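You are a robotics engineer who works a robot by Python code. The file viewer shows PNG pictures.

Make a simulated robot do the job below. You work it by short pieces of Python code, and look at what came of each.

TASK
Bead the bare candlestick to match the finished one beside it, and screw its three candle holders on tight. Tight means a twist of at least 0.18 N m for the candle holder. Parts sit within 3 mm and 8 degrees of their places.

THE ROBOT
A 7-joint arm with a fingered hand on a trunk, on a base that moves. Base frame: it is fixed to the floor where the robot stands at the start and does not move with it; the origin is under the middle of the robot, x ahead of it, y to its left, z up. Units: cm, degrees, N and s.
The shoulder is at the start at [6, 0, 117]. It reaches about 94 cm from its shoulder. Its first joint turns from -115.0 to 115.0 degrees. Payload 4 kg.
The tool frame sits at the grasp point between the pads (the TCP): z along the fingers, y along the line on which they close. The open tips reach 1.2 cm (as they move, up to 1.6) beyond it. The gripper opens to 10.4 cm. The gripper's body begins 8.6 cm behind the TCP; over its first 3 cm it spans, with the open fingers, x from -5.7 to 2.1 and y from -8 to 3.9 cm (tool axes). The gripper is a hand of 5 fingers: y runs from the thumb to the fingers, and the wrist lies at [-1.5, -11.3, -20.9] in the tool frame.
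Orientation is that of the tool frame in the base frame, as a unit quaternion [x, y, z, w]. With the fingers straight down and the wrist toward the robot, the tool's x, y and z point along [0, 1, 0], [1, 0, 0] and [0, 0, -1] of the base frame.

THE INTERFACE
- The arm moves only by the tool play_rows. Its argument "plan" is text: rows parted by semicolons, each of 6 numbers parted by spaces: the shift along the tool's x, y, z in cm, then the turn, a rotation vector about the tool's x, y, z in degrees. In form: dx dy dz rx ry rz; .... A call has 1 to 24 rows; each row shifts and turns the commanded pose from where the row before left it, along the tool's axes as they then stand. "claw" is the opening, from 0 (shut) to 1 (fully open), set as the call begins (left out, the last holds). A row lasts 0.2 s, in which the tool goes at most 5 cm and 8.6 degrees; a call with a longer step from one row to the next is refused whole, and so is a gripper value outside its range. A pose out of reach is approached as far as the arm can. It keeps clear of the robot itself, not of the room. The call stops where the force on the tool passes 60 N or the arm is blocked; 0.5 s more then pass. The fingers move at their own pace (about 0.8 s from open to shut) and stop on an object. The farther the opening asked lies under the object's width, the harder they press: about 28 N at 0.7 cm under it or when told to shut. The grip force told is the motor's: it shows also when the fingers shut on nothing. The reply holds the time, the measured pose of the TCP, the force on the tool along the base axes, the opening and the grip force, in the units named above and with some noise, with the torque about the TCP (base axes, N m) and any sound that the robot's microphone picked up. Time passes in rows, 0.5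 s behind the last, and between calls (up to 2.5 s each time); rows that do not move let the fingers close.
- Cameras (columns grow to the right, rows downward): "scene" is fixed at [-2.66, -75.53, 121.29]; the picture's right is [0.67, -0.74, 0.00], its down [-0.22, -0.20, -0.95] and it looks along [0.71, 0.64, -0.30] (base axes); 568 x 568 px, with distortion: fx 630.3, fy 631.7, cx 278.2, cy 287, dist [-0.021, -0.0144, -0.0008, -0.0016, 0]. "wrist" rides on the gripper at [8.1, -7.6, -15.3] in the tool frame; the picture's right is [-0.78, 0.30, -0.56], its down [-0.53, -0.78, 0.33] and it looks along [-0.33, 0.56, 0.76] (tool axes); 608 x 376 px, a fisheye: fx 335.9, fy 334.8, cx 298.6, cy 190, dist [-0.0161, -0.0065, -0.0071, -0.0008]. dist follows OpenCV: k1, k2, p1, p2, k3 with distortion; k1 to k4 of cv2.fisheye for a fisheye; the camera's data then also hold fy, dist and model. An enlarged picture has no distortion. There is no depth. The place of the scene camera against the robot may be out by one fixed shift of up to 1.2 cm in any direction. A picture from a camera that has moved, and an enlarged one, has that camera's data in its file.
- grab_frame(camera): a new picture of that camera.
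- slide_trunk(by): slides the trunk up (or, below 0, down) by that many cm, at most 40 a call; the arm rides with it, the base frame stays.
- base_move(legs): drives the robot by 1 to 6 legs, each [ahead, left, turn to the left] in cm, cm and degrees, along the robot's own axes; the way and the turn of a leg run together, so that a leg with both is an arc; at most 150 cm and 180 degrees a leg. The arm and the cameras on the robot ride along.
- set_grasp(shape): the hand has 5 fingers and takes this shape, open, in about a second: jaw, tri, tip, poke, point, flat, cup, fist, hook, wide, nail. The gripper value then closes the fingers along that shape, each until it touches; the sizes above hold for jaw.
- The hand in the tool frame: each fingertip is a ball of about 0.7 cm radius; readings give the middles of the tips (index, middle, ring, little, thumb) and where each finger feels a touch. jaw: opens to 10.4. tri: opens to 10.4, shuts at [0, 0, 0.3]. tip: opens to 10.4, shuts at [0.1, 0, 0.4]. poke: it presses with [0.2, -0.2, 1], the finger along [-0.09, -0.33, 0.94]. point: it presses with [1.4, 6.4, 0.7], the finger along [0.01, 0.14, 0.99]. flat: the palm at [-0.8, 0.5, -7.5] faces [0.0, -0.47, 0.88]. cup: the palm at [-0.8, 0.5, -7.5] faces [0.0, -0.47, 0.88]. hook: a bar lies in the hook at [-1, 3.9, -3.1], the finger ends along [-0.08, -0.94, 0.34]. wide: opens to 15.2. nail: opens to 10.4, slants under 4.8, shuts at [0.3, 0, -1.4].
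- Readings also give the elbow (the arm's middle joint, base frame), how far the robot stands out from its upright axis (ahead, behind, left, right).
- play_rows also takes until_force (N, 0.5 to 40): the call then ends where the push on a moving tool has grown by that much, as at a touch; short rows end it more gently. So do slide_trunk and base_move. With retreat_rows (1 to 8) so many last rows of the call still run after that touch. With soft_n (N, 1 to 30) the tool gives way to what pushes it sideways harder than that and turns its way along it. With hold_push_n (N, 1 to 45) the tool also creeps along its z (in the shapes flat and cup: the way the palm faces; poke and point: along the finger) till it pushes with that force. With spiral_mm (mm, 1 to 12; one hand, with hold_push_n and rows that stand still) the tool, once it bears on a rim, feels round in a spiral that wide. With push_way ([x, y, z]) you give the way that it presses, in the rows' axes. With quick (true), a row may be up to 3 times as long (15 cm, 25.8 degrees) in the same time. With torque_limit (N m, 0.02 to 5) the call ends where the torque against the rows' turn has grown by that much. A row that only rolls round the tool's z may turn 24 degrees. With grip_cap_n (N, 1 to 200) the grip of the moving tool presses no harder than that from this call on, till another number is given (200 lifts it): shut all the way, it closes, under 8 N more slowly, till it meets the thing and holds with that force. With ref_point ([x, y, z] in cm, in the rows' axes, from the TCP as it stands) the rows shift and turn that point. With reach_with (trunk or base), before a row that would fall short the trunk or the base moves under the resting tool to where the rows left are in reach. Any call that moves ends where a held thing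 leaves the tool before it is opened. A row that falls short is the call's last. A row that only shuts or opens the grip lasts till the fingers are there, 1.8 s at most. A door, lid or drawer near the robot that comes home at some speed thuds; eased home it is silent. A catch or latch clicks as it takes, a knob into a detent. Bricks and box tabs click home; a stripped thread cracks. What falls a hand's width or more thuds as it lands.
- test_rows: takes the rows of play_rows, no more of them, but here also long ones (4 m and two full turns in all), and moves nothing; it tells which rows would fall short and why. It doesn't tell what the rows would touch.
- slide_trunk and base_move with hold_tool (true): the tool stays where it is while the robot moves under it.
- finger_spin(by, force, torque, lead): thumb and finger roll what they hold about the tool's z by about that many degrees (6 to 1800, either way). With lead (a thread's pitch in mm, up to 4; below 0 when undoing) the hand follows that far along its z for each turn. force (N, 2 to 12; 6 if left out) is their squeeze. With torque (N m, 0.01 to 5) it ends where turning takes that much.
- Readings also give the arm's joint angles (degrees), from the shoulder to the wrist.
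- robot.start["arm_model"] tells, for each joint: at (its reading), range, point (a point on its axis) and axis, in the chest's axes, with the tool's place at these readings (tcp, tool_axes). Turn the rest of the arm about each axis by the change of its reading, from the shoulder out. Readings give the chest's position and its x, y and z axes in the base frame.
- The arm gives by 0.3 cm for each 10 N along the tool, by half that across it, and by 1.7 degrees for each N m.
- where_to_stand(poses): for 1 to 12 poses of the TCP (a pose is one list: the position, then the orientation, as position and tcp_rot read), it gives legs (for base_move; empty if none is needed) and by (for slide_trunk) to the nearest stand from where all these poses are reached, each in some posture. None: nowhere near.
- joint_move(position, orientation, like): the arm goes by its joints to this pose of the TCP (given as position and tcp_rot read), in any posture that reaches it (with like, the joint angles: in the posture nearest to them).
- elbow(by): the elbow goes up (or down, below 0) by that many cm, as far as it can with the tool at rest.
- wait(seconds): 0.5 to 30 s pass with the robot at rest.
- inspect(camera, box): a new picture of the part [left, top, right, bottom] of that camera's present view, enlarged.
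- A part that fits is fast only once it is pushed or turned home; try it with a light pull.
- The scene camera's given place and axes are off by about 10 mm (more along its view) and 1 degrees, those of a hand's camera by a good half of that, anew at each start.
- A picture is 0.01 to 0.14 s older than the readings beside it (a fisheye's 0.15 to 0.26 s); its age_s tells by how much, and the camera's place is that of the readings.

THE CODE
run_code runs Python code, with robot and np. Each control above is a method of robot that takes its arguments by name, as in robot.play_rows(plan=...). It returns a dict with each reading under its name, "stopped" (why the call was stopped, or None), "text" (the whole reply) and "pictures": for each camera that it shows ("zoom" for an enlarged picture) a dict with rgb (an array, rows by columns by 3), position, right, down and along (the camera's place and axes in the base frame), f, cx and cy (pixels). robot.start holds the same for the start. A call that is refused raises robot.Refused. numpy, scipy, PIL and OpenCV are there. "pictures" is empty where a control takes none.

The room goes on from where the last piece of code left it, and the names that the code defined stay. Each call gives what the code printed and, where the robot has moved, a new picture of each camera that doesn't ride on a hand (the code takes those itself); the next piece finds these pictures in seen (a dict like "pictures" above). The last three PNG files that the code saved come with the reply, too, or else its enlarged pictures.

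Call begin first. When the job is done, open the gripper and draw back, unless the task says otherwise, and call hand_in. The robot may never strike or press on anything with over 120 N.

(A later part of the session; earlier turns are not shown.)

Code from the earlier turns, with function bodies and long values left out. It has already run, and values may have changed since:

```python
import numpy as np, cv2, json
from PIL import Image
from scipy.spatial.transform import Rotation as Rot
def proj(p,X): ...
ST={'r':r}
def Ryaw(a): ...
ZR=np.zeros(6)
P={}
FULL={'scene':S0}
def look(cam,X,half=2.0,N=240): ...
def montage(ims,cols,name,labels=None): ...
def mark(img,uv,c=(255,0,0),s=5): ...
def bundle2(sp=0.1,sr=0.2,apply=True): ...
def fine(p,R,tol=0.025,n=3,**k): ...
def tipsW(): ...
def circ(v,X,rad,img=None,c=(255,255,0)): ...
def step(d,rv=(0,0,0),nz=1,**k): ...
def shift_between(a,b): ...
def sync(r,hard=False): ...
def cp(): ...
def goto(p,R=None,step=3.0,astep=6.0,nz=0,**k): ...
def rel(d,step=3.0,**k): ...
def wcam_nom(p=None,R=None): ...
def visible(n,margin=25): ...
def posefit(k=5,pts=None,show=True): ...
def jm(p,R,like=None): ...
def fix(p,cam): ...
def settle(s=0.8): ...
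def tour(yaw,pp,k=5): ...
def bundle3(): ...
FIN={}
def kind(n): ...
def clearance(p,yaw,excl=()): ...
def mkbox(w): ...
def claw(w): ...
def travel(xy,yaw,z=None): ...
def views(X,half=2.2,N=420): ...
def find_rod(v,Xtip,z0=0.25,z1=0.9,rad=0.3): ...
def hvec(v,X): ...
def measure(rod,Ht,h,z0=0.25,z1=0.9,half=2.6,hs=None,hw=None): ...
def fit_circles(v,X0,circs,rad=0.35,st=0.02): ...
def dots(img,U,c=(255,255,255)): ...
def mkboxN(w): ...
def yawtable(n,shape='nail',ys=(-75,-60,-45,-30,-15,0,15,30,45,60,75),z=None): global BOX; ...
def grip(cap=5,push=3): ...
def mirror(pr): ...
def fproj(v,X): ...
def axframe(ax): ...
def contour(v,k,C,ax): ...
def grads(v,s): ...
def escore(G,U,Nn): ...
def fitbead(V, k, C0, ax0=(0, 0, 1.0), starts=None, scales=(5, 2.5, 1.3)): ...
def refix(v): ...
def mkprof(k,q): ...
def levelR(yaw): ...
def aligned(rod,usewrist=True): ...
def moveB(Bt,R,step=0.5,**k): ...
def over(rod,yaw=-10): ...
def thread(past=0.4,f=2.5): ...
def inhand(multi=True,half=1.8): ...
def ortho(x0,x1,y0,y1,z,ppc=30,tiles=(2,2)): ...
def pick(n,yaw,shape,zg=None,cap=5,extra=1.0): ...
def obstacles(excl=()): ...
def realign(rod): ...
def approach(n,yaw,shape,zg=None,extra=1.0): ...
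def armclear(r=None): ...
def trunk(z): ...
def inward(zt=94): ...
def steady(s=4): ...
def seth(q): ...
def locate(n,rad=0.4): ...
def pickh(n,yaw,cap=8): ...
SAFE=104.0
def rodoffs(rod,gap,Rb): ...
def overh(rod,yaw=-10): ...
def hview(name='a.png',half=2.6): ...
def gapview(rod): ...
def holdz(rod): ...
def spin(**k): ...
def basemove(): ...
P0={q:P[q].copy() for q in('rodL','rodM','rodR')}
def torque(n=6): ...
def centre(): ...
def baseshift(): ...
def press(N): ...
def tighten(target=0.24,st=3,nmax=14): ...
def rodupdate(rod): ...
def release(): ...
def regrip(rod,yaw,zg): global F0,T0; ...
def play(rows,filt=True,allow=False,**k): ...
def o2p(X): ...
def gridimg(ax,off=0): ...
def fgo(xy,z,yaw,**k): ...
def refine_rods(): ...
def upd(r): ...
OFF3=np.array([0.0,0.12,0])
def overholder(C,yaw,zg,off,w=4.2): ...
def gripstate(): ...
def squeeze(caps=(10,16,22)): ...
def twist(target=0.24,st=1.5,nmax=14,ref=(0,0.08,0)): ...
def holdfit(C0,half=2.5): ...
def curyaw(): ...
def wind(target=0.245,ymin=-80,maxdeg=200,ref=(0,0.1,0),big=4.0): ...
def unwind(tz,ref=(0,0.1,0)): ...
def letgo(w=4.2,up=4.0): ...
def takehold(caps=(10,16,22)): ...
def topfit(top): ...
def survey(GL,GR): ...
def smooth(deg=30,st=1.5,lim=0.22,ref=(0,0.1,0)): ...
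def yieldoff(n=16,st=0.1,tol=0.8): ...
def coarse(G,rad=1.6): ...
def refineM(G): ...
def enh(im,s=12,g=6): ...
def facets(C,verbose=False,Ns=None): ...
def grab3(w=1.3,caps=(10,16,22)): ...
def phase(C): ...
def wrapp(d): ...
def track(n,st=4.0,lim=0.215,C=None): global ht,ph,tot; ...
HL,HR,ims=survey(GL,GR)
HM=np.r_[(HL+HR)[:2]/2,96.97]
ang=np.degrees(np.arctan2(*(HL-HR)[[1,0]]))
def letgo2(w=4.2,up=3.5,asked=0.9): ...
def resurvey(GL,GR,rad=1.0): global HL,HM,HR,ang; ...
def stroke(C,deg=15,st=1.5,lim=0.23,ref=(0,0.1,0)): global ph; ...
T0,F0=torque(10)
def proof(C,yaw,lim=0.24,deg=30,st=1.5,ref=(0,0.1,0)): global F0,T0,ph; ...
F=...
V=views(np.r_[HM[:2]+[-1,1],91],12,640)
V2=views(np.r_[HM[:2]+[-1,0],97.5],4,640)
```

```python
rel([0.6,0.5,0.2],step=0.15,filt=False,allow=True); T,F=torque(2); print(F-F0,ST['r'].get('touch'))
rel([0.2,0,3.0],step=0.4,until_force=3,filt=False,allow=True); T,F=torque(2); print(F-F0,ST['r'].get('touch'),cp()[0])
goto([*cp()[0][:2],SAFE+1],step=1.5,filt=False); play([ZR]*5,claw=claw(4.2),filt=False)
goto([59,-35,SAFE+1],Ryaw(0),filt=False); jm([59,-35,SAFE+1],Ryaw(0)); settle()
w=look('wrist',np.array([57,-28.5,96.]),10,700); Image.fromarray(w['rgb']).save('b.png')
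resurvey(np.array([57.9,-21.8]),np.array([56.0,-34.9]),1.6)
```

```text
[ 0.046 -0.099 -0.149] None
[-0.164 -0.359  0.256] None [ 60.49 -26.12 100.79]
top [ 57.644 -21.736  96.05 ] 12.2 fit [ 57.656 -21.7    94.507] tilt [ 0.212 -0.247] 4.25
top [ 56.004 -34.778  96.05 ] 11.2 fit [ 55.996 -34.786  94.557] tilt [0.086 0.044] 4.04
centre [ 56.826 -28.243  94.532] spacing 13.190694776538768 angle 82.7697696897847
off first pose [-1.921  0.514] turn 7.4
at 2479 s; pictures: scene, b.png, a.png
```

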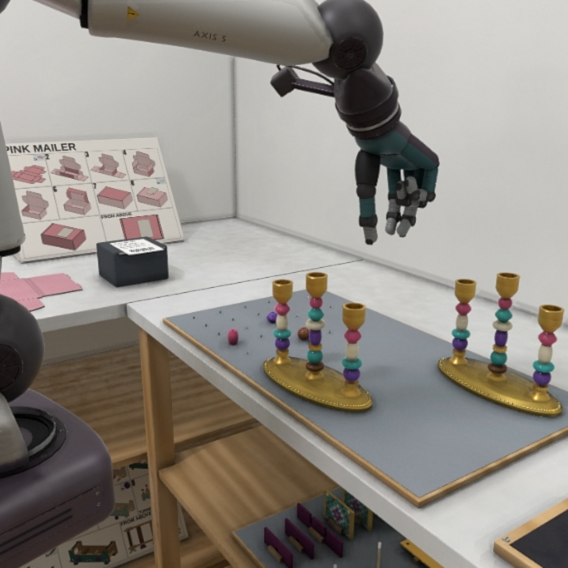

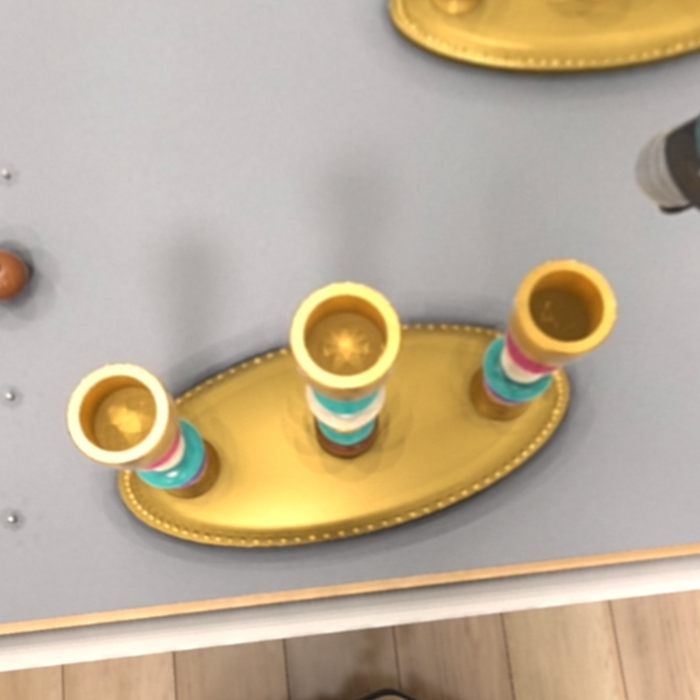

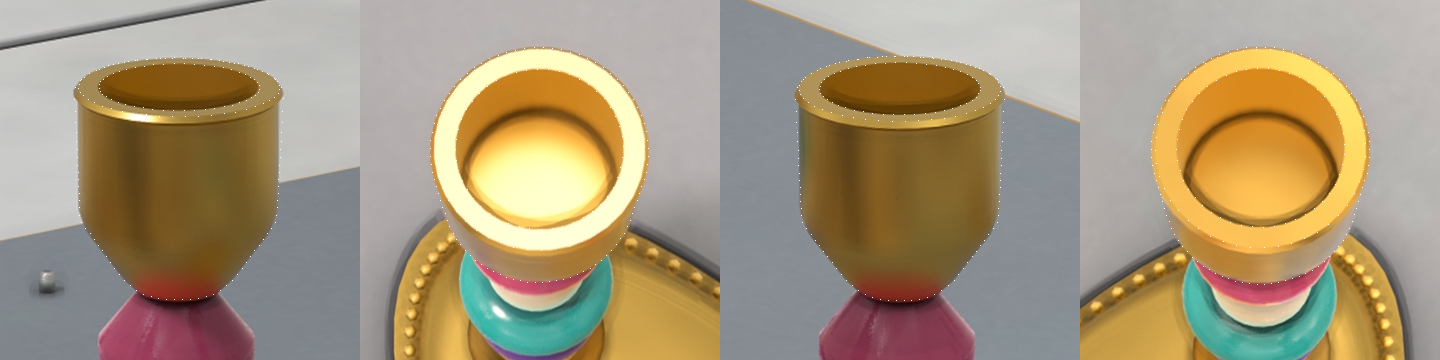

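```python
def replace(yaw=0,bias=0.0):
    global T0,F0
    overholder(HM,yaw,HM[2]+0.85,OFF3)
    T0,F0=torque(10); grab3(0.9,(10,18,28))
    pG,RG=cp(); pG=pG.copy()
    rel([0,0,0.85],step=0.1,filt=False); T,F=torque(2); print('lifted F',np.round(F-F0,1),'T',np.round(T-T0,2))
    assert -16<(F-F0)[2]<-12 and np.linalg.norm((F-F0)[:2])<1.5
    dA=75.4+bias-ang; p,R=cp(); off=RG.inv().apply(HM-pG); off[2]=0
    R2=Rot.from_euler('z',dA,degrees=True)*RG; T=np.r_[P0['rodM'][:2]-R2.apply(off)[:2],p[2]]
    goto(T,R2,step=0.15,astep=1.0,filt=False); Tq,F=torque(1); print('F',F-F0,'T',Tq-T0)
    rel([0,0,-0.35],step=0.1,filt=False)
    for i in range(14):
        rel([0,0,-0.12],filt=False); Tq,F=torque(1); print('z %.2f'%(cp()[0][2]-pG[2]),'F',np.round(F-F0,1),'T',np.round(Tq-T0,2))
        if (F-F0)[2]>-1.8: break
    letgo2()
replace(0); resurvey(P0['rodL'],P0['rodR'],1.2)
```

```text
wrist check [-0.062  0.008  0.   ] 10.5 [7.2, -7.0, -19.0, 113.1, 20.5, 41.4, -38.3]
  low offset [0.013 0.015] 11.6
  T [ 0.013  0.002 -0.01 ] F [-1.872 -0.731 -0.065] grip 25.5 tips [1.14, 1.29, 0.44] [-0.91, 1.69, 0.35] [-0.01, -1.76, 0.31] touch [[0.84, 1.15, 0.39], [-0.7, 1.27, 0.25], None, None, [-0.01, -1.3, 0.26]]
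lifted F [  0.4   0.3 -14. ] T [-0.01 -0.02  0.01]
F [  0.268   0.272 -13.695] T [0.043 0.015 0.017]
z 0.38 F [ -0.2   0.1 -13.4] T [0.01 0.02 0.03]
z 0.26 F [ -0.1   0.1 -14. ] T [-0.01 -0.02 -0.  ]
z 0.14 F [ -0.2   2.3 -10.1] T [ 0.   -0.02  0.03]
z 0.02 F [-0.8  2.2 -8.6] T [-0.01 -0.02  0.02]
z -0.10 F [-1.6  2.4 -6.7] T [0.01 0.   0.01]
z -0.22 F [-1.5  2.3 -4.3] T [-0.01 -0.    0.01]
z -0.34 F [-1.6  2.3 -2.6] T [-0.01 -0.02  0.01]
STOP/RESYNC: None 0.62
z 0.16 F [-0.8  3.6  1.7] T [ 0.02 -0.    0.01]
  T [-0.01  -0.008  0.024] F [ 0.208  0.042 -0.242] grip 0.1 tips [0.85, 2.82, 0.3] [-0.75, 2.79, 0.36] [-0.06, -2.9, 0.39] touch None
STOP/RESYNC: None 0.67
top [ 60.469 -22.351  96.05 ] 12.2 fit [ 60.588 -22.344  94.443] tilt [-2.451  0.369] 3.82
top [ 56.581 -34.952  96.05 ] 11.3 fit [ 56.617 -35.     94.435] tilt [-0.024  0.142] 3.92
centre [ 58.603 -28.672  94.439] spacing 13.264384009796908 angle 72.57762287550719
off first pose [-0.144  0.084] turn -2.8
at 2539 s; pictures: scene, a.png
```

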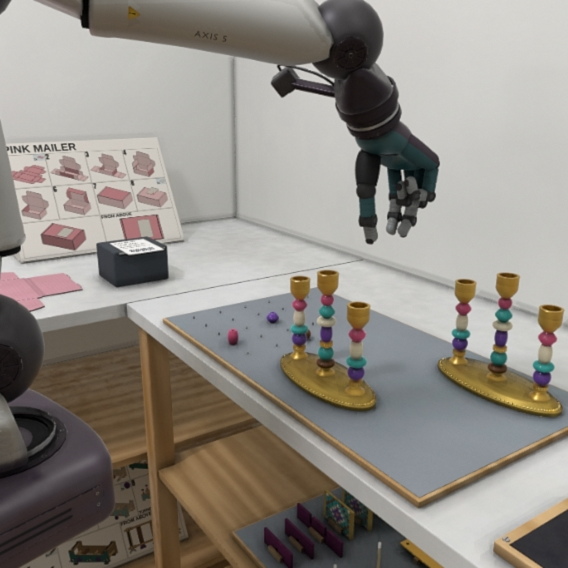

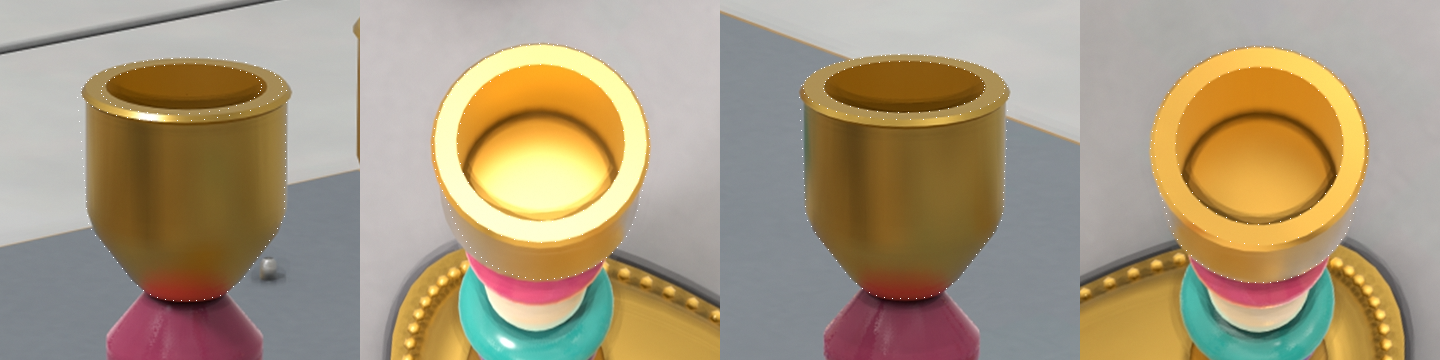

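```python
def proof2(C,yaw,target=0.205,maxdeg=18,ref=(0,0.1,0)):
    global T0,F0
    overholder(C,yaw,C[2]+0.85,OFF3)
    T0,F0=torque(12); settle(0.5); ph0,am0=phase(C)
    grab3(0.9,(10,18,28)); tot=0; tz=0; out=[]
    while tot<maxdeg:
        st=3.0 if tz<0.1 else (2.0 if tz<0.16 else 1.2)
        r=play([np.r_[0,0,0,0,0,st]],filt=False,allow=True,ref_point=list(ref)); tot+=st; tz=(r['wrist_torque']-T0)[2]; out.append((round(tot,1),round(float(tz),3),r['fingertips'][4][0]))
        if abs(r['fingertips'][4][0])>0.42: break
        if tz>=target-0.01:
            r=upd(robot.wait(seconds=0.5)); t2=(r['wrist_torque']-T0)[2]; out.append(('hold',round(float(t2),3))); tz=(tz+t2)/2
            if tz>=target: break
    r=play([np.r_[0,0,0,0,0,-max(0,tz-0.03)/0.028]],filt=False,allow=True,ref_point=list(ref))
    print(out); T,F=gripstate()
    if abs(ST['r']['fingertips'][4][0])>0.45 or np.linalg.norm(F)>5: print('SLIP'); return None
    letgo2(up=0.05); settle(0.5); ph1,am1=phase(C); print('holder turned %.1f'%((ph0-ph1+2)%11.25-2),round(am0,1),round(am1,1))
    rel([0,0,3.5],step=0.5,until_force=3,filt=False)
    return tz,tot
HL[:2]=[60.49,-22.35]; HM[:2]=(HL[:2]+HR[:2])/2
print(proof2(HM,15))
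settle(0.5); Image.fromarray(FULL['wrist']['rgb']).save('a.png')
```

```text
wrist check [ 0.102 -0.065  0.   ] 10.9 [10.2, -0.2, -20.9, 107.2, 33.9, 50.5, -62.6]
  low offset [-0.06   0.038] 10.7
  T [ 0.023 -0.041  0.022] F [-1.608  1.202  0.062] grip 27.3 tips [1.01, 1.49, 0.35] [-1.02, 1.51, 0.45] [0.02, -1.79, 0.37] touch [[0.78, 1.25, 0.43], [-0.84, 1.09, 0.38], None, None, [-0.01, -1.24, 0.29]]
[(3.0, 0.102, 0.02), (5.0, 0.102, 0.02), (7.0, 0.042, 0.03), (10.0, 0.112, -0.11), (12.0, 0.222, 0.04), ('hold', 0.192)]
  T [ 0.013 -0.037  0.155] F [-0.221 -2.945 -0.048] grip 26.0 tips [1.01, 1.47, 0.48] [-1.02, 1.48, 0.41] [0.28, -1.86, 0.29] touch [[0.8, 1.22, 0.34], [-0.82, 1.15, 0.4], None, None, [0.2, -1.47, 0.27]]
  T [-0.003  0.003 -0.008] F [0.056 0.188 0.332] grip 0.0 tips [0.91, 2.82, 0.4] [-0.78, 2.79, 0.4] [0.01, -2.93, 0.3] touch None
holder turned 5.6 0.9 0.9
(np.float64(0.20666666666666667), 12.0)
at 2589 s; pictures: scene, a.png
```

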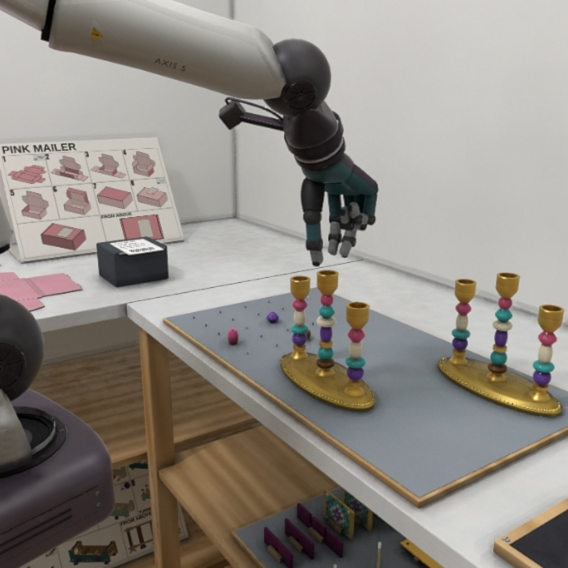

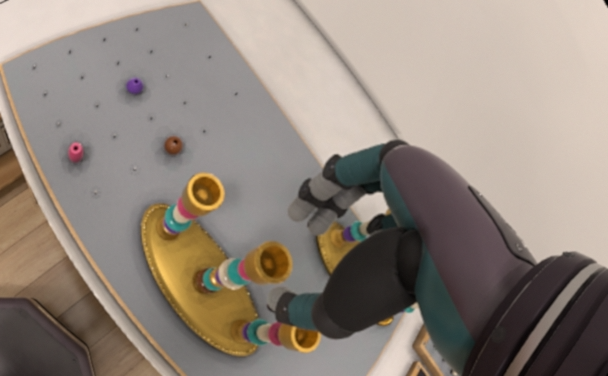

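```python
goto([*cp()[0][:2],SAFE+1],step=1.5,filt=False); upd(robot.set_grasp(shape='tip'))
OFFS=np.array([0.05,0.06,0])
overholder(HM,15,HM[2]+0.8,OFFS,w=3.6)
settle(0.5); ph0,am0=phase(HM); p_,R_=cp(); print(p_,curyaw())
r=spin(by=90,lead=0.7,force=12,torque=0.21); print(r['text'])
settle(0.5); print(cp()[0],curyaw()); 
V=views(np.r_[HM[:2],91],12,560); V2=views(np.r_[HM[:2],97.5],4,560)
montage([V[0]['rgb'],V2[0]['rgb'],V2[1]['rgb']],3,'a.png')
```

```text
wrist check [ 0.009 -0.077  0.   ] 10.9 [9.9, 0.0, -21.1, 107.1, 34.0, 50.3, -62.8]
  low offset [0.035 0.002] 11.6
[ 58.517 -28.816  97.77 ] 14.999999999999998
{'stopped': 'the twist at the wrist rose to the torque asked for', 'clock': 2619.2, 'position': [58.47, -28.85, 97.6], 'force': [0.0, -0.1, 0.4], 'wrist_torque': [-0.01, -0.02, 0.03], 'width': 4.57, 'finger_force': 0.1, 'fingers rolled': 73.0, 'strokes': 2}
clock: 2619.2
position: [58.47, -28.85, 97.6]
tcp_rot: [0.605, 0.796, -0.001, 0.0]
force: [0.0, -0.1, 0.4]
wrist_torque: [-0.01, -0.02, 0.03]
width: 4.57
finger_force: 0.1
shape: tip
fingertips: [[-0.02, 2.87, 0.38], [-0.81, -0.35, -4.81], [-2.54, -0.78, -5.57], [-3.71, -0.83, -6.14], [-0.09, -3.06, 0.27]]
joint angles: [10.4, 1.8, -21.3, 109.7, 37.3, 48.1, -67.5]
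elbow: [20.22, -16.28, 131.27]
trunk travel left (down, up): [-54.4, 44.6]
robot x, y, heading: [13.05, -16.03, 0.3]
stands out: [50.3, 27.6, 27.6, 27.6]
chest position: [13.13, -15.78, 96.22]
chest axes: [[1.0, 0.0007, -0.0007], [-0.0007, 1.0, -0.0002], [0.0007, 0.0002, 1.0]]
fingers rolled: 73.0
strokes: 2
stopped: the twist at the wrist rose to the torque asked for
[ 58.47 -28.85  97.6 ] 15.52662681827289
at 2620 s; pictures: scene, a.png
```

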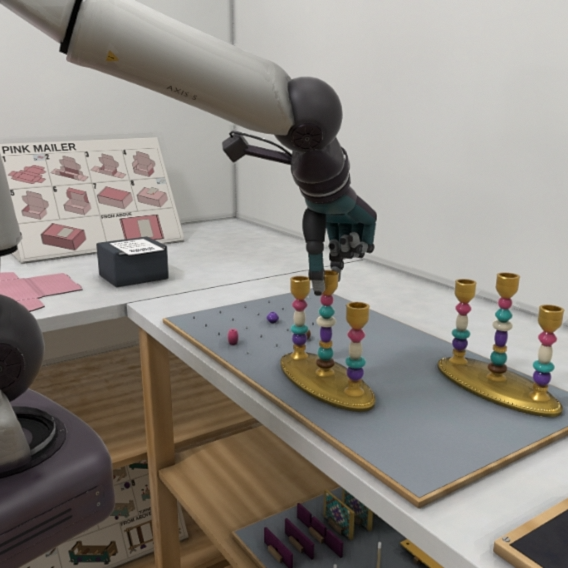

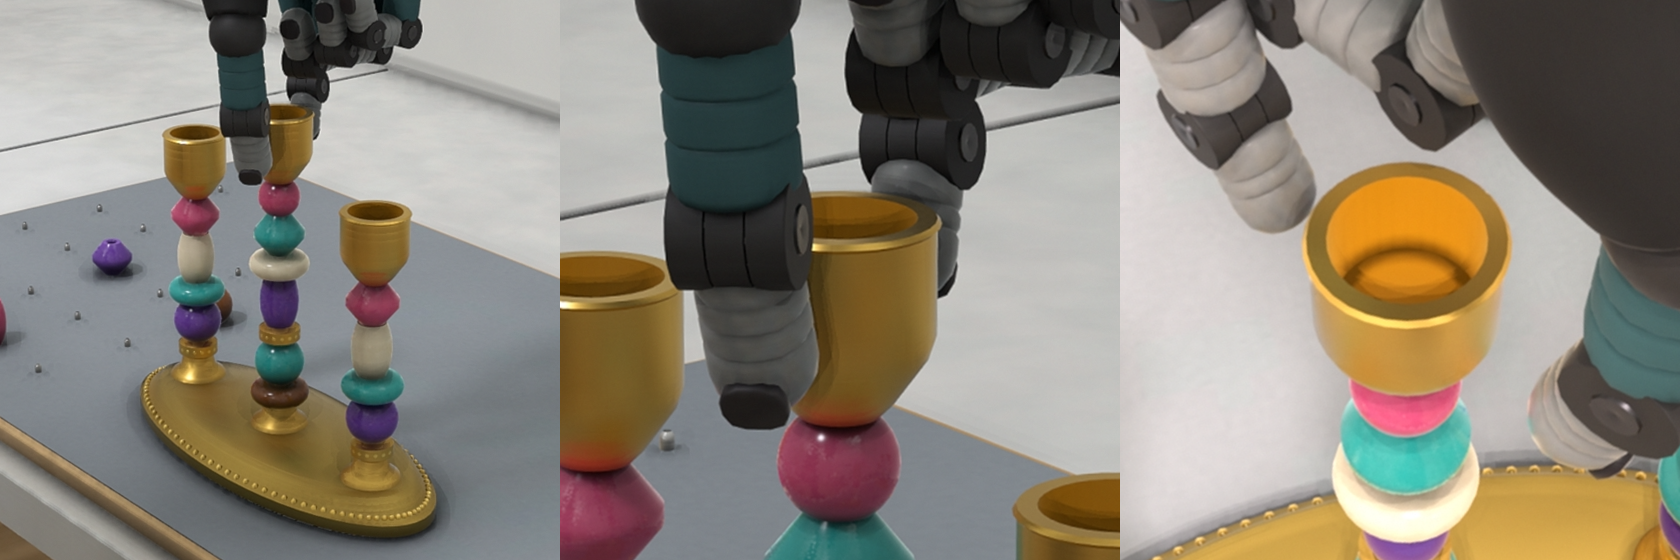

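```python
ph1,am1=phase(HM); print('holder turned mod 11.25: %.1f'%((ph0-ph1+2)%11.25-2),am0,am1)
def recentre(C,yaw,off=OFFS,dz=0.8):
    R=Ryaw(yaw); settle(0.5); X,sc,im=topfit(C+[0,0,1.45]); T=X-R.apply(off); T[2]=C[2]+dz; print('  recentre',T-cp()[0],round(sc,1))
    assert sc>8.5 and np.linalg.norm(T-cp()[0])<0.6
    goto(T,R,step=0.15,astep=1,filt=False); settle(0.5)
recentre(HM,15); ph0,am0=phase(HM)
r=spin(by=120,lead=0.7,force=12,torque=0.24)
settle(0.5); ph1,am1=phase(HM); print('holder turned mod 11.25: %.1f'%((ph0-ph1+2)%11.25-2),am0,am1,cp()[0],curyaw())
V=views(np.r_[HM[:2],91],12,560); V2=views(np.r_[HM[:2],97.5],4,560)
montage([V[0]['rgb'],V2[0]['rgb'],V2[1]['rgb']],3,'a.png')
```

```text
holder turned mod 11.25: 3.2 0.7368698504615707 0.7390617798176989
  recentre [ 0.03  -0.001  0.17 ] 11.7
{'stopped': 'the twist at the wrist rose to the torque asked for', 'clock': 2652.4, 'position': [58.63, -28.86, 97.98], 'force': [-0.3, -0.2, 0.6], 'wrist_torque': [-0.01, -0.01, 0.03], 'width': 4.65, 'finger_force': 0.1, 'fingers rolled': 78.0, 'strokes': 2}
holder turned mod 11.25: 4.7 0.6479106158180145 1.0604267158669445 [ 58.63 -28.86  97.98] 34.818671687559814
at 2653 s; pictures: scene, a.png
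```

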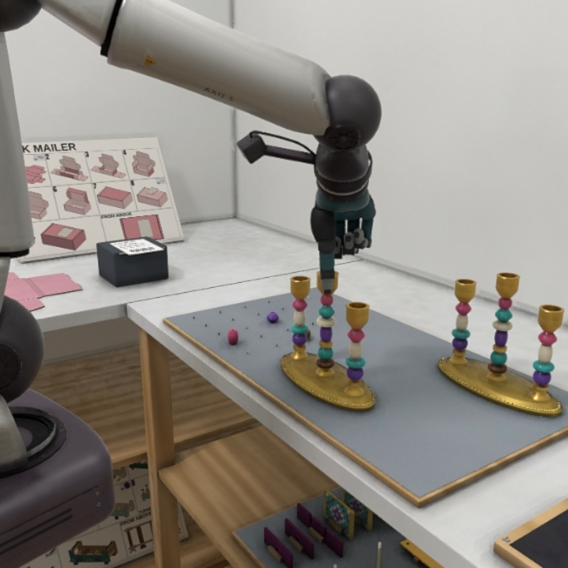

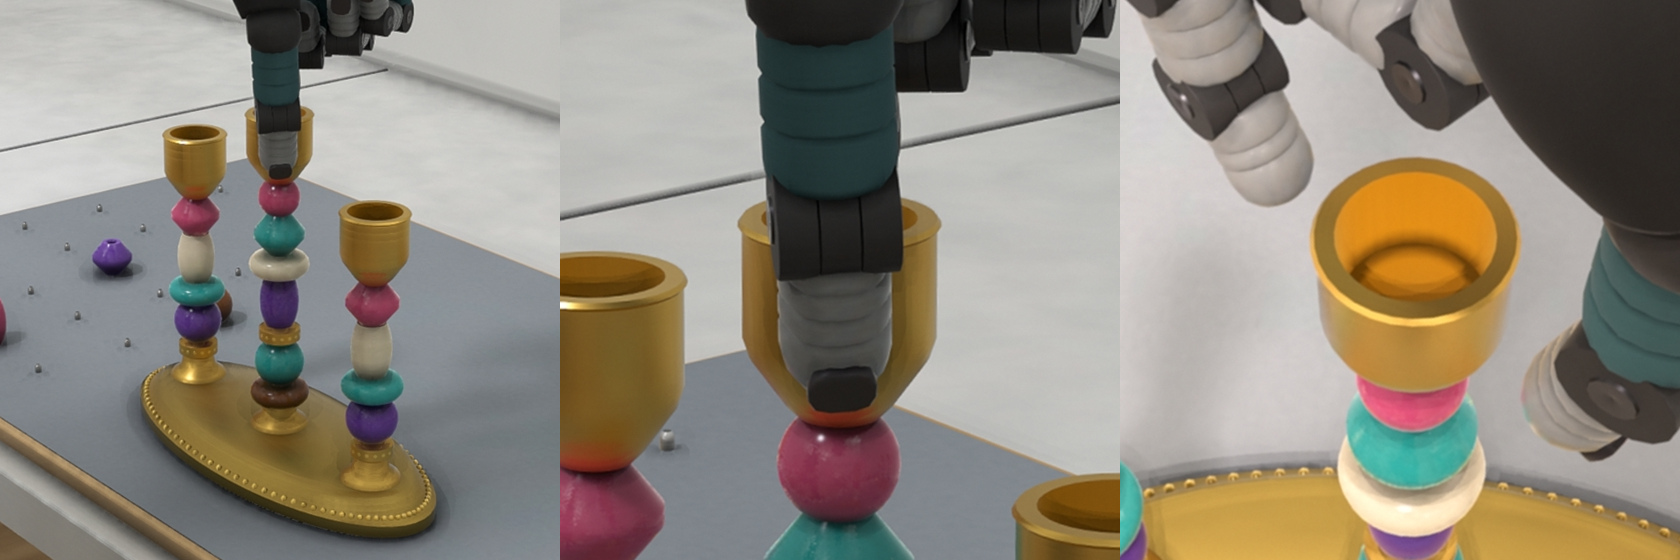

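```python
rel([0,0,3.5],step=0.5,until_force=3,filt=False)
goto([*cp()[0][:2],SAFE+1],step=1.5,filt=False)
overholder(HR,-15,HR[2]+0.8,OFFS,w=3.6)
settle(0.5); ph0,am0=phase(HR); print(cp()[0],curyaw(),ST['r']['joint angles'])
r=spin(by=120,lead=0.7,force=12,torque=0.23)
settle(0.5); ph1,am1=phase(HR); print('holder turned mod 11.25: %.1f'%((ph0-ph1+2)%11.25-2),am0,am1,cp()[0],curyaw())
V=views(np.r_[HM[:2],91],12,560); V2=views(np.r_[HR[:2],96],5,560)
montage([V[0]['rgb'],V2[0]['rgb'],V2[1]['rgb']],3,'a.png')
```

```text
wrist check [-0.144  0.06   0.   ] 11.3 [14.2, -2.2, -19.5, 113.3, 18.5, 34.6, -30.8]
  low offset [ 0.003 -0.049] 11.4
[ 56.402 -34.973  95.37 ] -14.999999999999998 [14.2, -0.8, -19.9, 116.1, 21.8, 30.8, -34.3]
{'stopped': 'the twist at the wrist rose to the torque asked for', 'clock': 2685.9, 'position': [56.68, -34.8, 95.45], 'force': [0.3, 1.3, 0.4], 'wrist_torque': [-0.02, -0.01, 0.0], 'width': 4.58, 'finger_force': 0.0, 'fingers rolled': 71.0, 'strokes': 2}
holder turned mod 11.25: 1.7 1.0260564614878145 0.3890171288311846 [ 56.68 -34.8   95.45] -13.8078848992895
at 2686 s; pictures: scene, a.png
```

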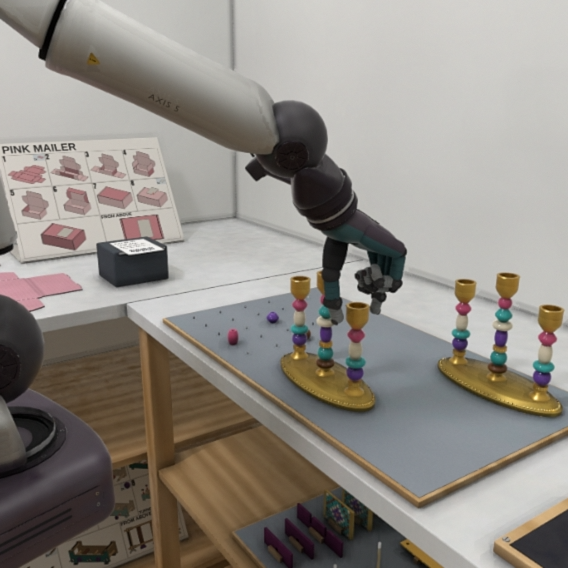

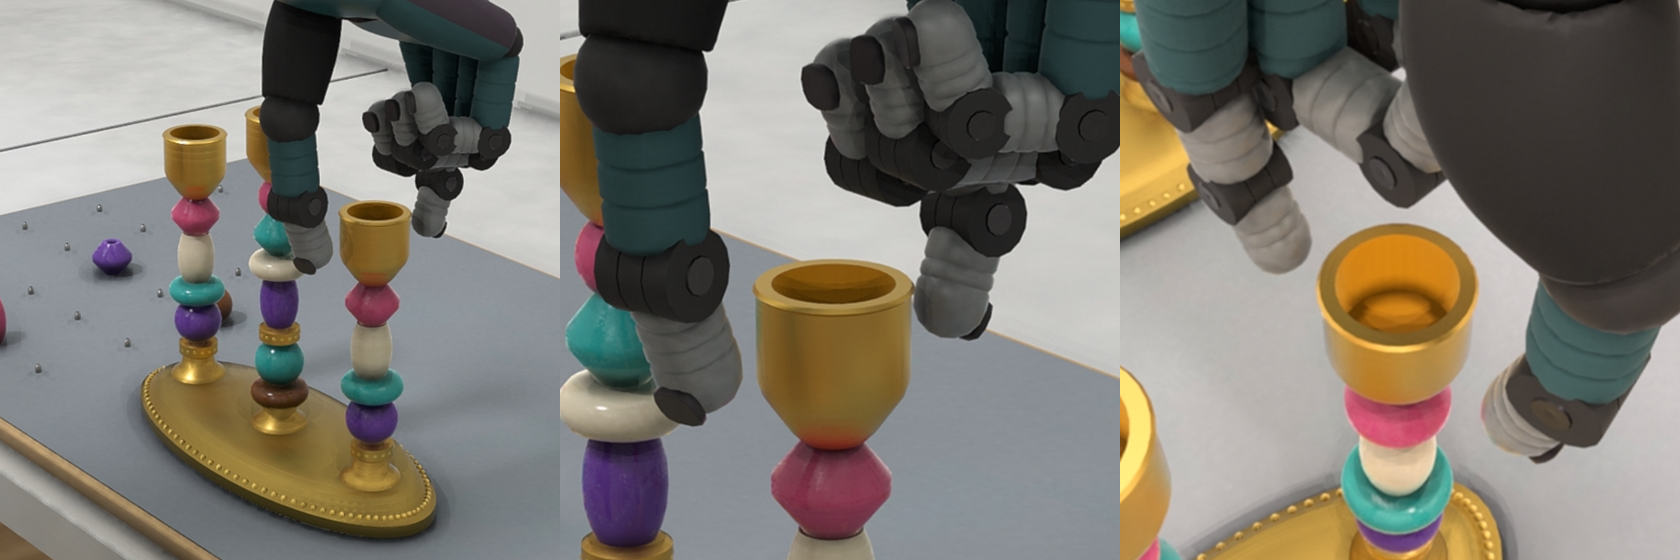

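```python
rel([0,0,3.5],step=0.5,until_force=3,filt=False)
goto([*cp()[0][:2],SAFE+1],step=1.5,filt=False)
overholder(HL,10,HL[2]+0.85,OFFS,w=3.6)
settle(0.5); ph0,am0=phase(HL); print(cp()[0],curyaw(),ST['r']['joint angles'],ST['r']['fingertips'])
V2=views(np.r_[(HL[:2]+HM[:2])/2,98],7,700)
montage([V2[0]['rgb'],V2[1]['rgb']],2,'a.png')
```

```text
wrist check [ 0.007 -0.031  0.   ] 10.1 [5.4, -1.3, -12.8, 112.4, 27.1, 38.4, -45.2]
  low offset [-0.023 -0.033] 11.4
[ 60.447 -22.44   95.42 ] 10.000000000000004 [5.6, 0.5, -13.0, 114.9, 30.6, 34.8, -49.3] [[-0.02, 2.45, 0.4], [-0.83, -0.41, -4.68], [-2.56, -0.69, -5.54], [-3.56, -0.8, -6.15], [-0.03, -2.53, 0.27]]
at 2700 s; pictures: scene, a.png
```

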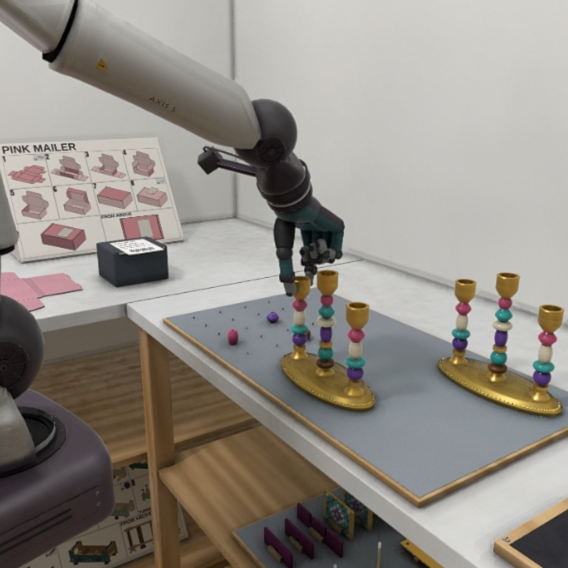

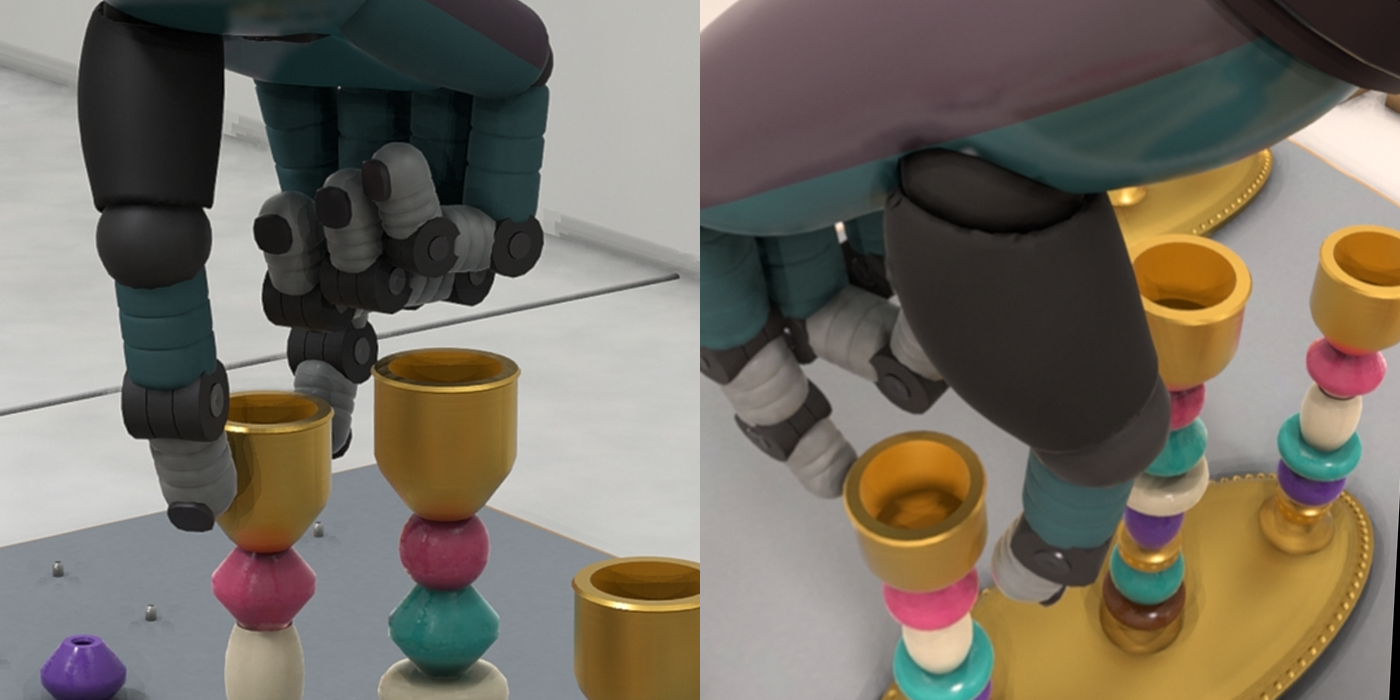

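```python
r=spin(by=100,lead=0.7,force=12,torque=0.23)
settle(0.5); ph1,am1=phase(HL); print('holder turned mod 11.25: %.1f'%((ph0-ph1+2)%11.25-2),am0,am1,cp()[0],curyaw())
V=views(np.r_[HM[:2],91],12,560); V2=views(np.r_[HL[:2],96],5,560)
montage([V[0]['rgb'],V2[0]['rgb'],V2[1]['rgb']],3,'a.png')
```

```text
{'stopped': 'the twist at the wrist rose to the torque asked for', 'clock': 2718.0, 'position': [60.41, -22.36, 95.37], 'force': [0.1, 0.5, -0.5], 'wrist_torque': [-0.01, -0.03, -0.02], 'width': 4.54, 'finger_force': 0.1, 'fingers rolled': 82.0, 'strokes': 2}
holder turned mod 11.25: 2.2 0.898544907591192 0.9471634890244796 [ 60.41 -22.36  95.37] 10.388837139549347
at 2718 s; pictures: scene, a.png
```

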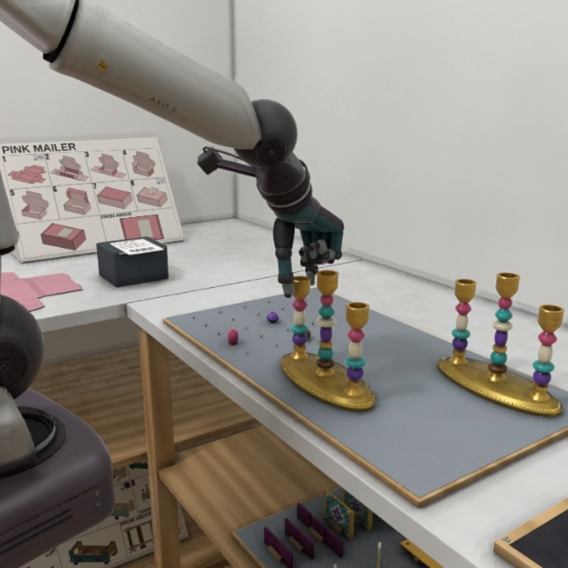

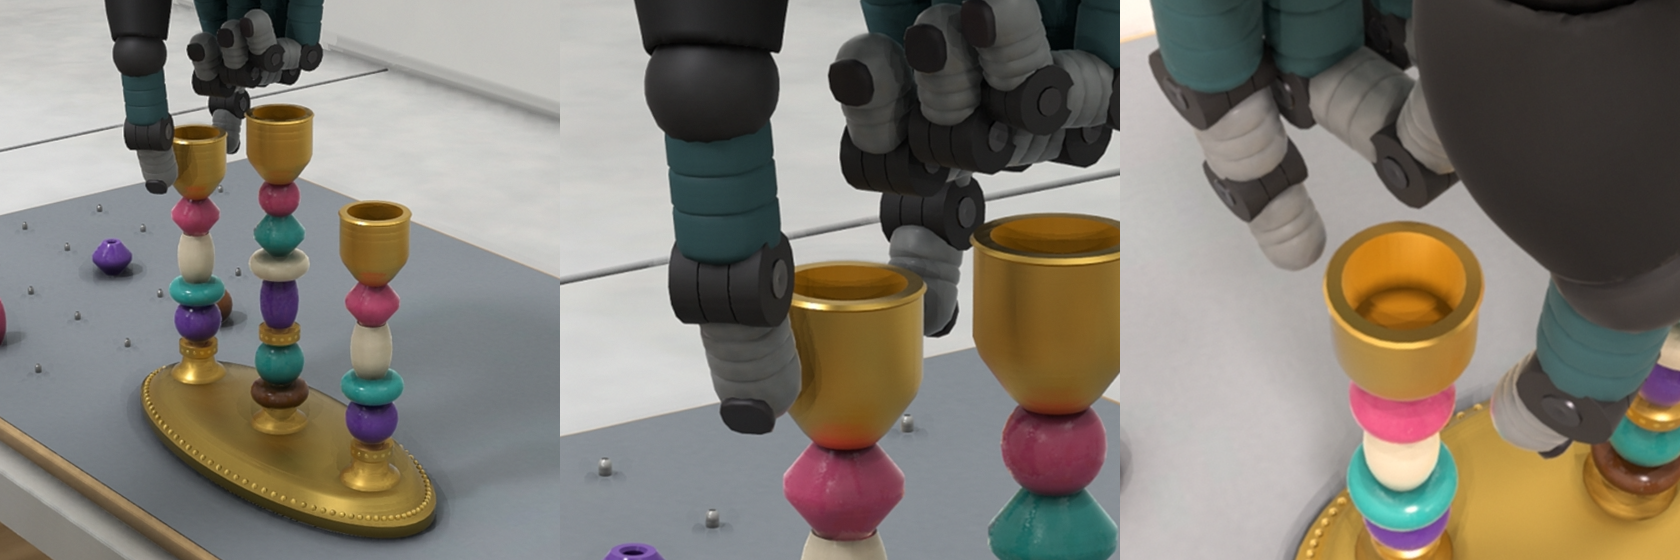

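```python
rel([0,0,4],step=0.5,until_force=3,filt=False)
resurvey(HL,HR,0.6)
V,res=holdfit(HM); print('middle',res[0],np.degrees(res[1][:2]),res[2])
goto([64,-20,112],Ryaw(0),filt=False); settle()
FINc=np.array([72.7,-46.8,90.8])
a=look('scene',np.r_[HM[:2],90.8],10.5,760); b=look('scene',FINc,10.5,760)
montage([a['rgb'],b['rgb']],2,'a.png')
ims=[]
for n in('purp_bic','brown_ball','pink_bar'):
    v=look('wrist',P[n],2.5,300); ims.append(mark(v['rgb'],proj(v,P[n]),(255,0,0),4) if v else np.zeros((300,300,3),np.uint8))
for n,X in FIN.items():
    v=look('scene',np.array(X,float),2.5,300); ims.append(mark(v['rgb'],proj(v,np.array(X,float)),(255,0,0),4))
montage(ims,3,'b.png')
s0=robot.start['pictures']['scene']['rgb']; s1=robot.grab_frame(camera='scene')['pictures']['scene']['rgb']; montage([s0,s1],2,'c.png')
```

```text
top [ 60.484 -22.514  96.05 ] 12.2 fit [ 60.506 -22.481  94.507] tilt [ 0.054 -0.307] 4.13
top [ 56.447 -35.027  96.05 ] 11.2 fit [ 56.439 -34.998  94.625] tilt [-0.007  0.057] 3.89
centre [ 58.473 -28.739  94.566] spacing 13.160958499948872 angle 72.00162567261361
off first pose [-0.274  0.017] turn -3.4
middle [ 58.456 -28.749  97.05 ] [ 0.1   -0.227] 4.17112306201356
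at 2727 s; pictures: scene, a.png, b.png, c.png
```

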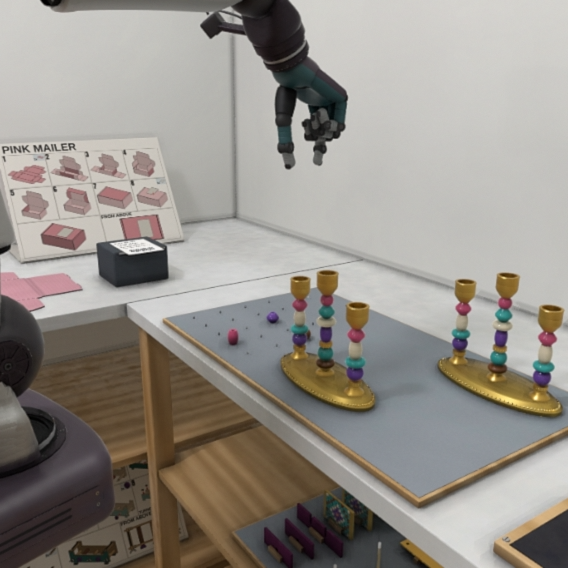

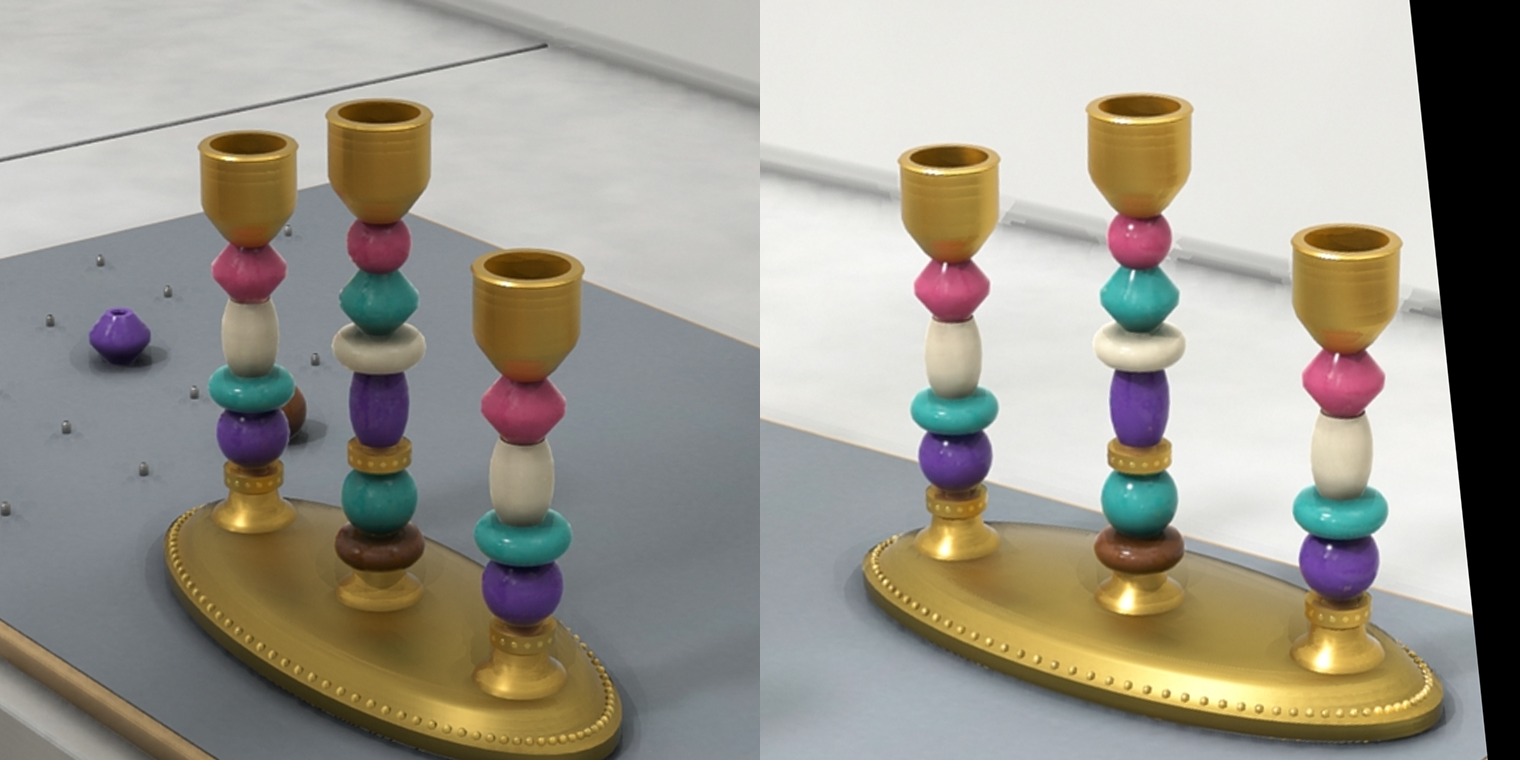

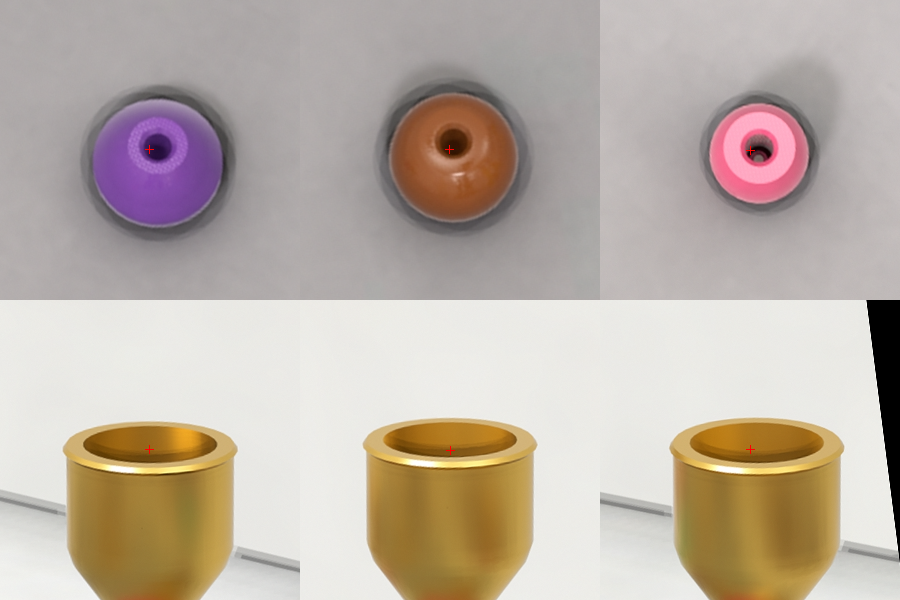

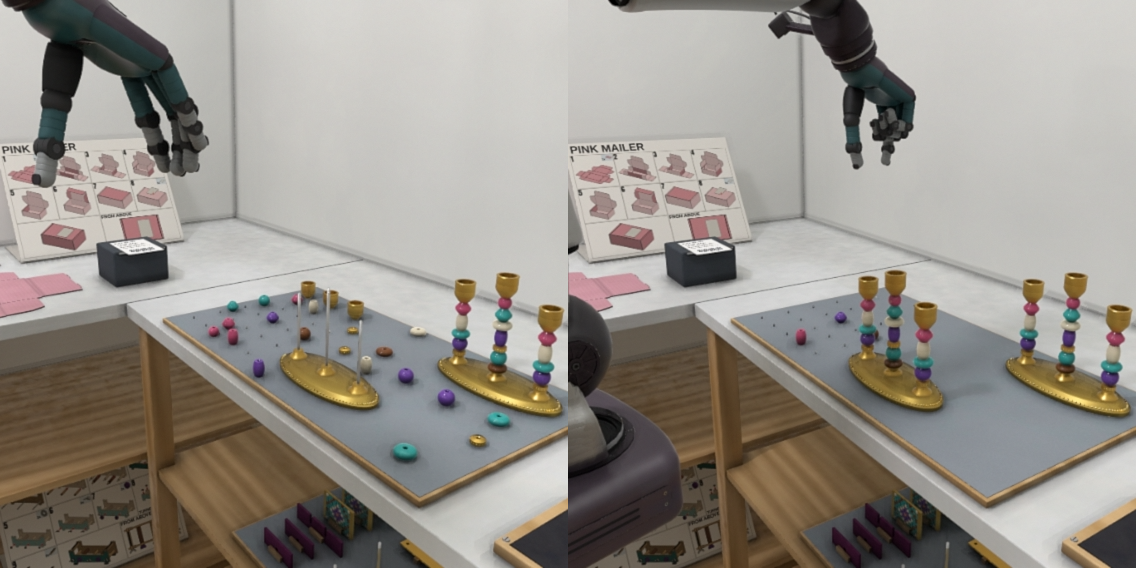

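```python
upd(robot.set_grasp(shape='jaw')); play([ZR]*4,claw=1.0,grip_cap_n=200,filt=False)
goto([56,-12,117],Ryaw(0),step=2,filt=False); r=settle(2); print(r['text'])
s1=robot.grab_frame(camera='scene')['pictures']['scene']['rgb']; a=look('scene',np.r_[HM[:2],90.3],11.5,700); Image.fromarray(a['rgb']).save('a.png')
```

```text
clock: 2735.4
position: [55.87, -11.91, 116.9]
tcp_rot: [0.708, 0.706, -0.001, -0.001]
force: [0.1, 1.6, -0.7]
mean force: [-0.14, 0.01, -0.01]
wrist_torque: [0.01, 0.02, -0.01]
width: 9.71
finger_force: 0.1
shape: jaw
fingertips: [[0.67, 5.71, 0.33], [-1.17, 5.92, 0.33], [-2.66, 5.97, 0.01], [-4.31, 5.71, -1.86], [0.01, -5.9, 0.17]]
joint angles: [-44.7, -16.9, -27.7, 91.6, -18.4, 68.0, 17.1]
elbow: [11.85, -22.95, 129.9]
trunk travel left (down, up): [-54.4, 44.6]
robot x, y, heading: [13.05, -16.03, 0.3]
stands out: [50.4, 27.6, 27.6, 27.6]
chest position: [13.17, -15.85, 96.29]
chest axes: [[1.0, 0.0007, -0.0004], [-0.0007, 1.0, -0.0005], [0.0004, 0.0005, 1.0]]
at 2737 s; pictures: scene, a.png
```

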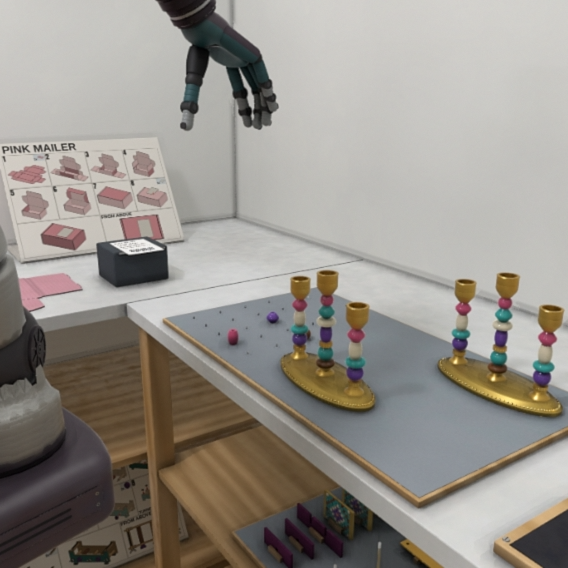

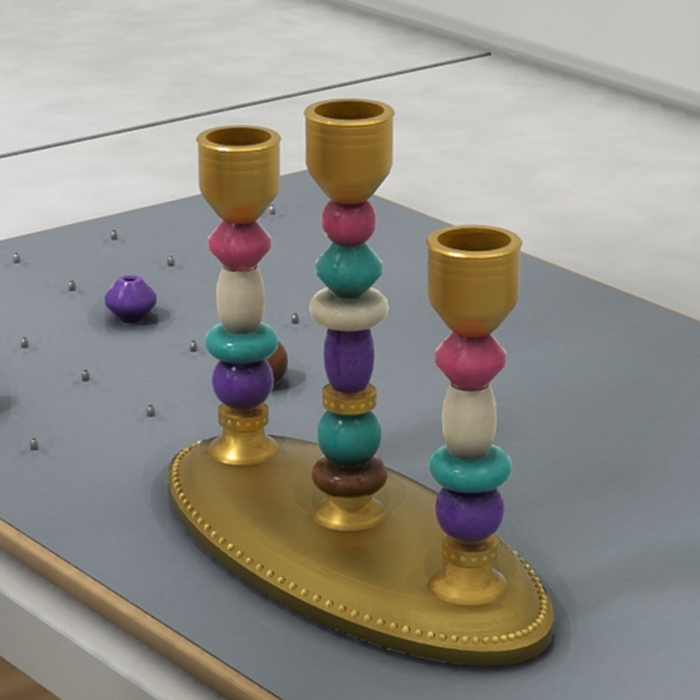

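Request:
hand_in()

```text
Handed in.
```

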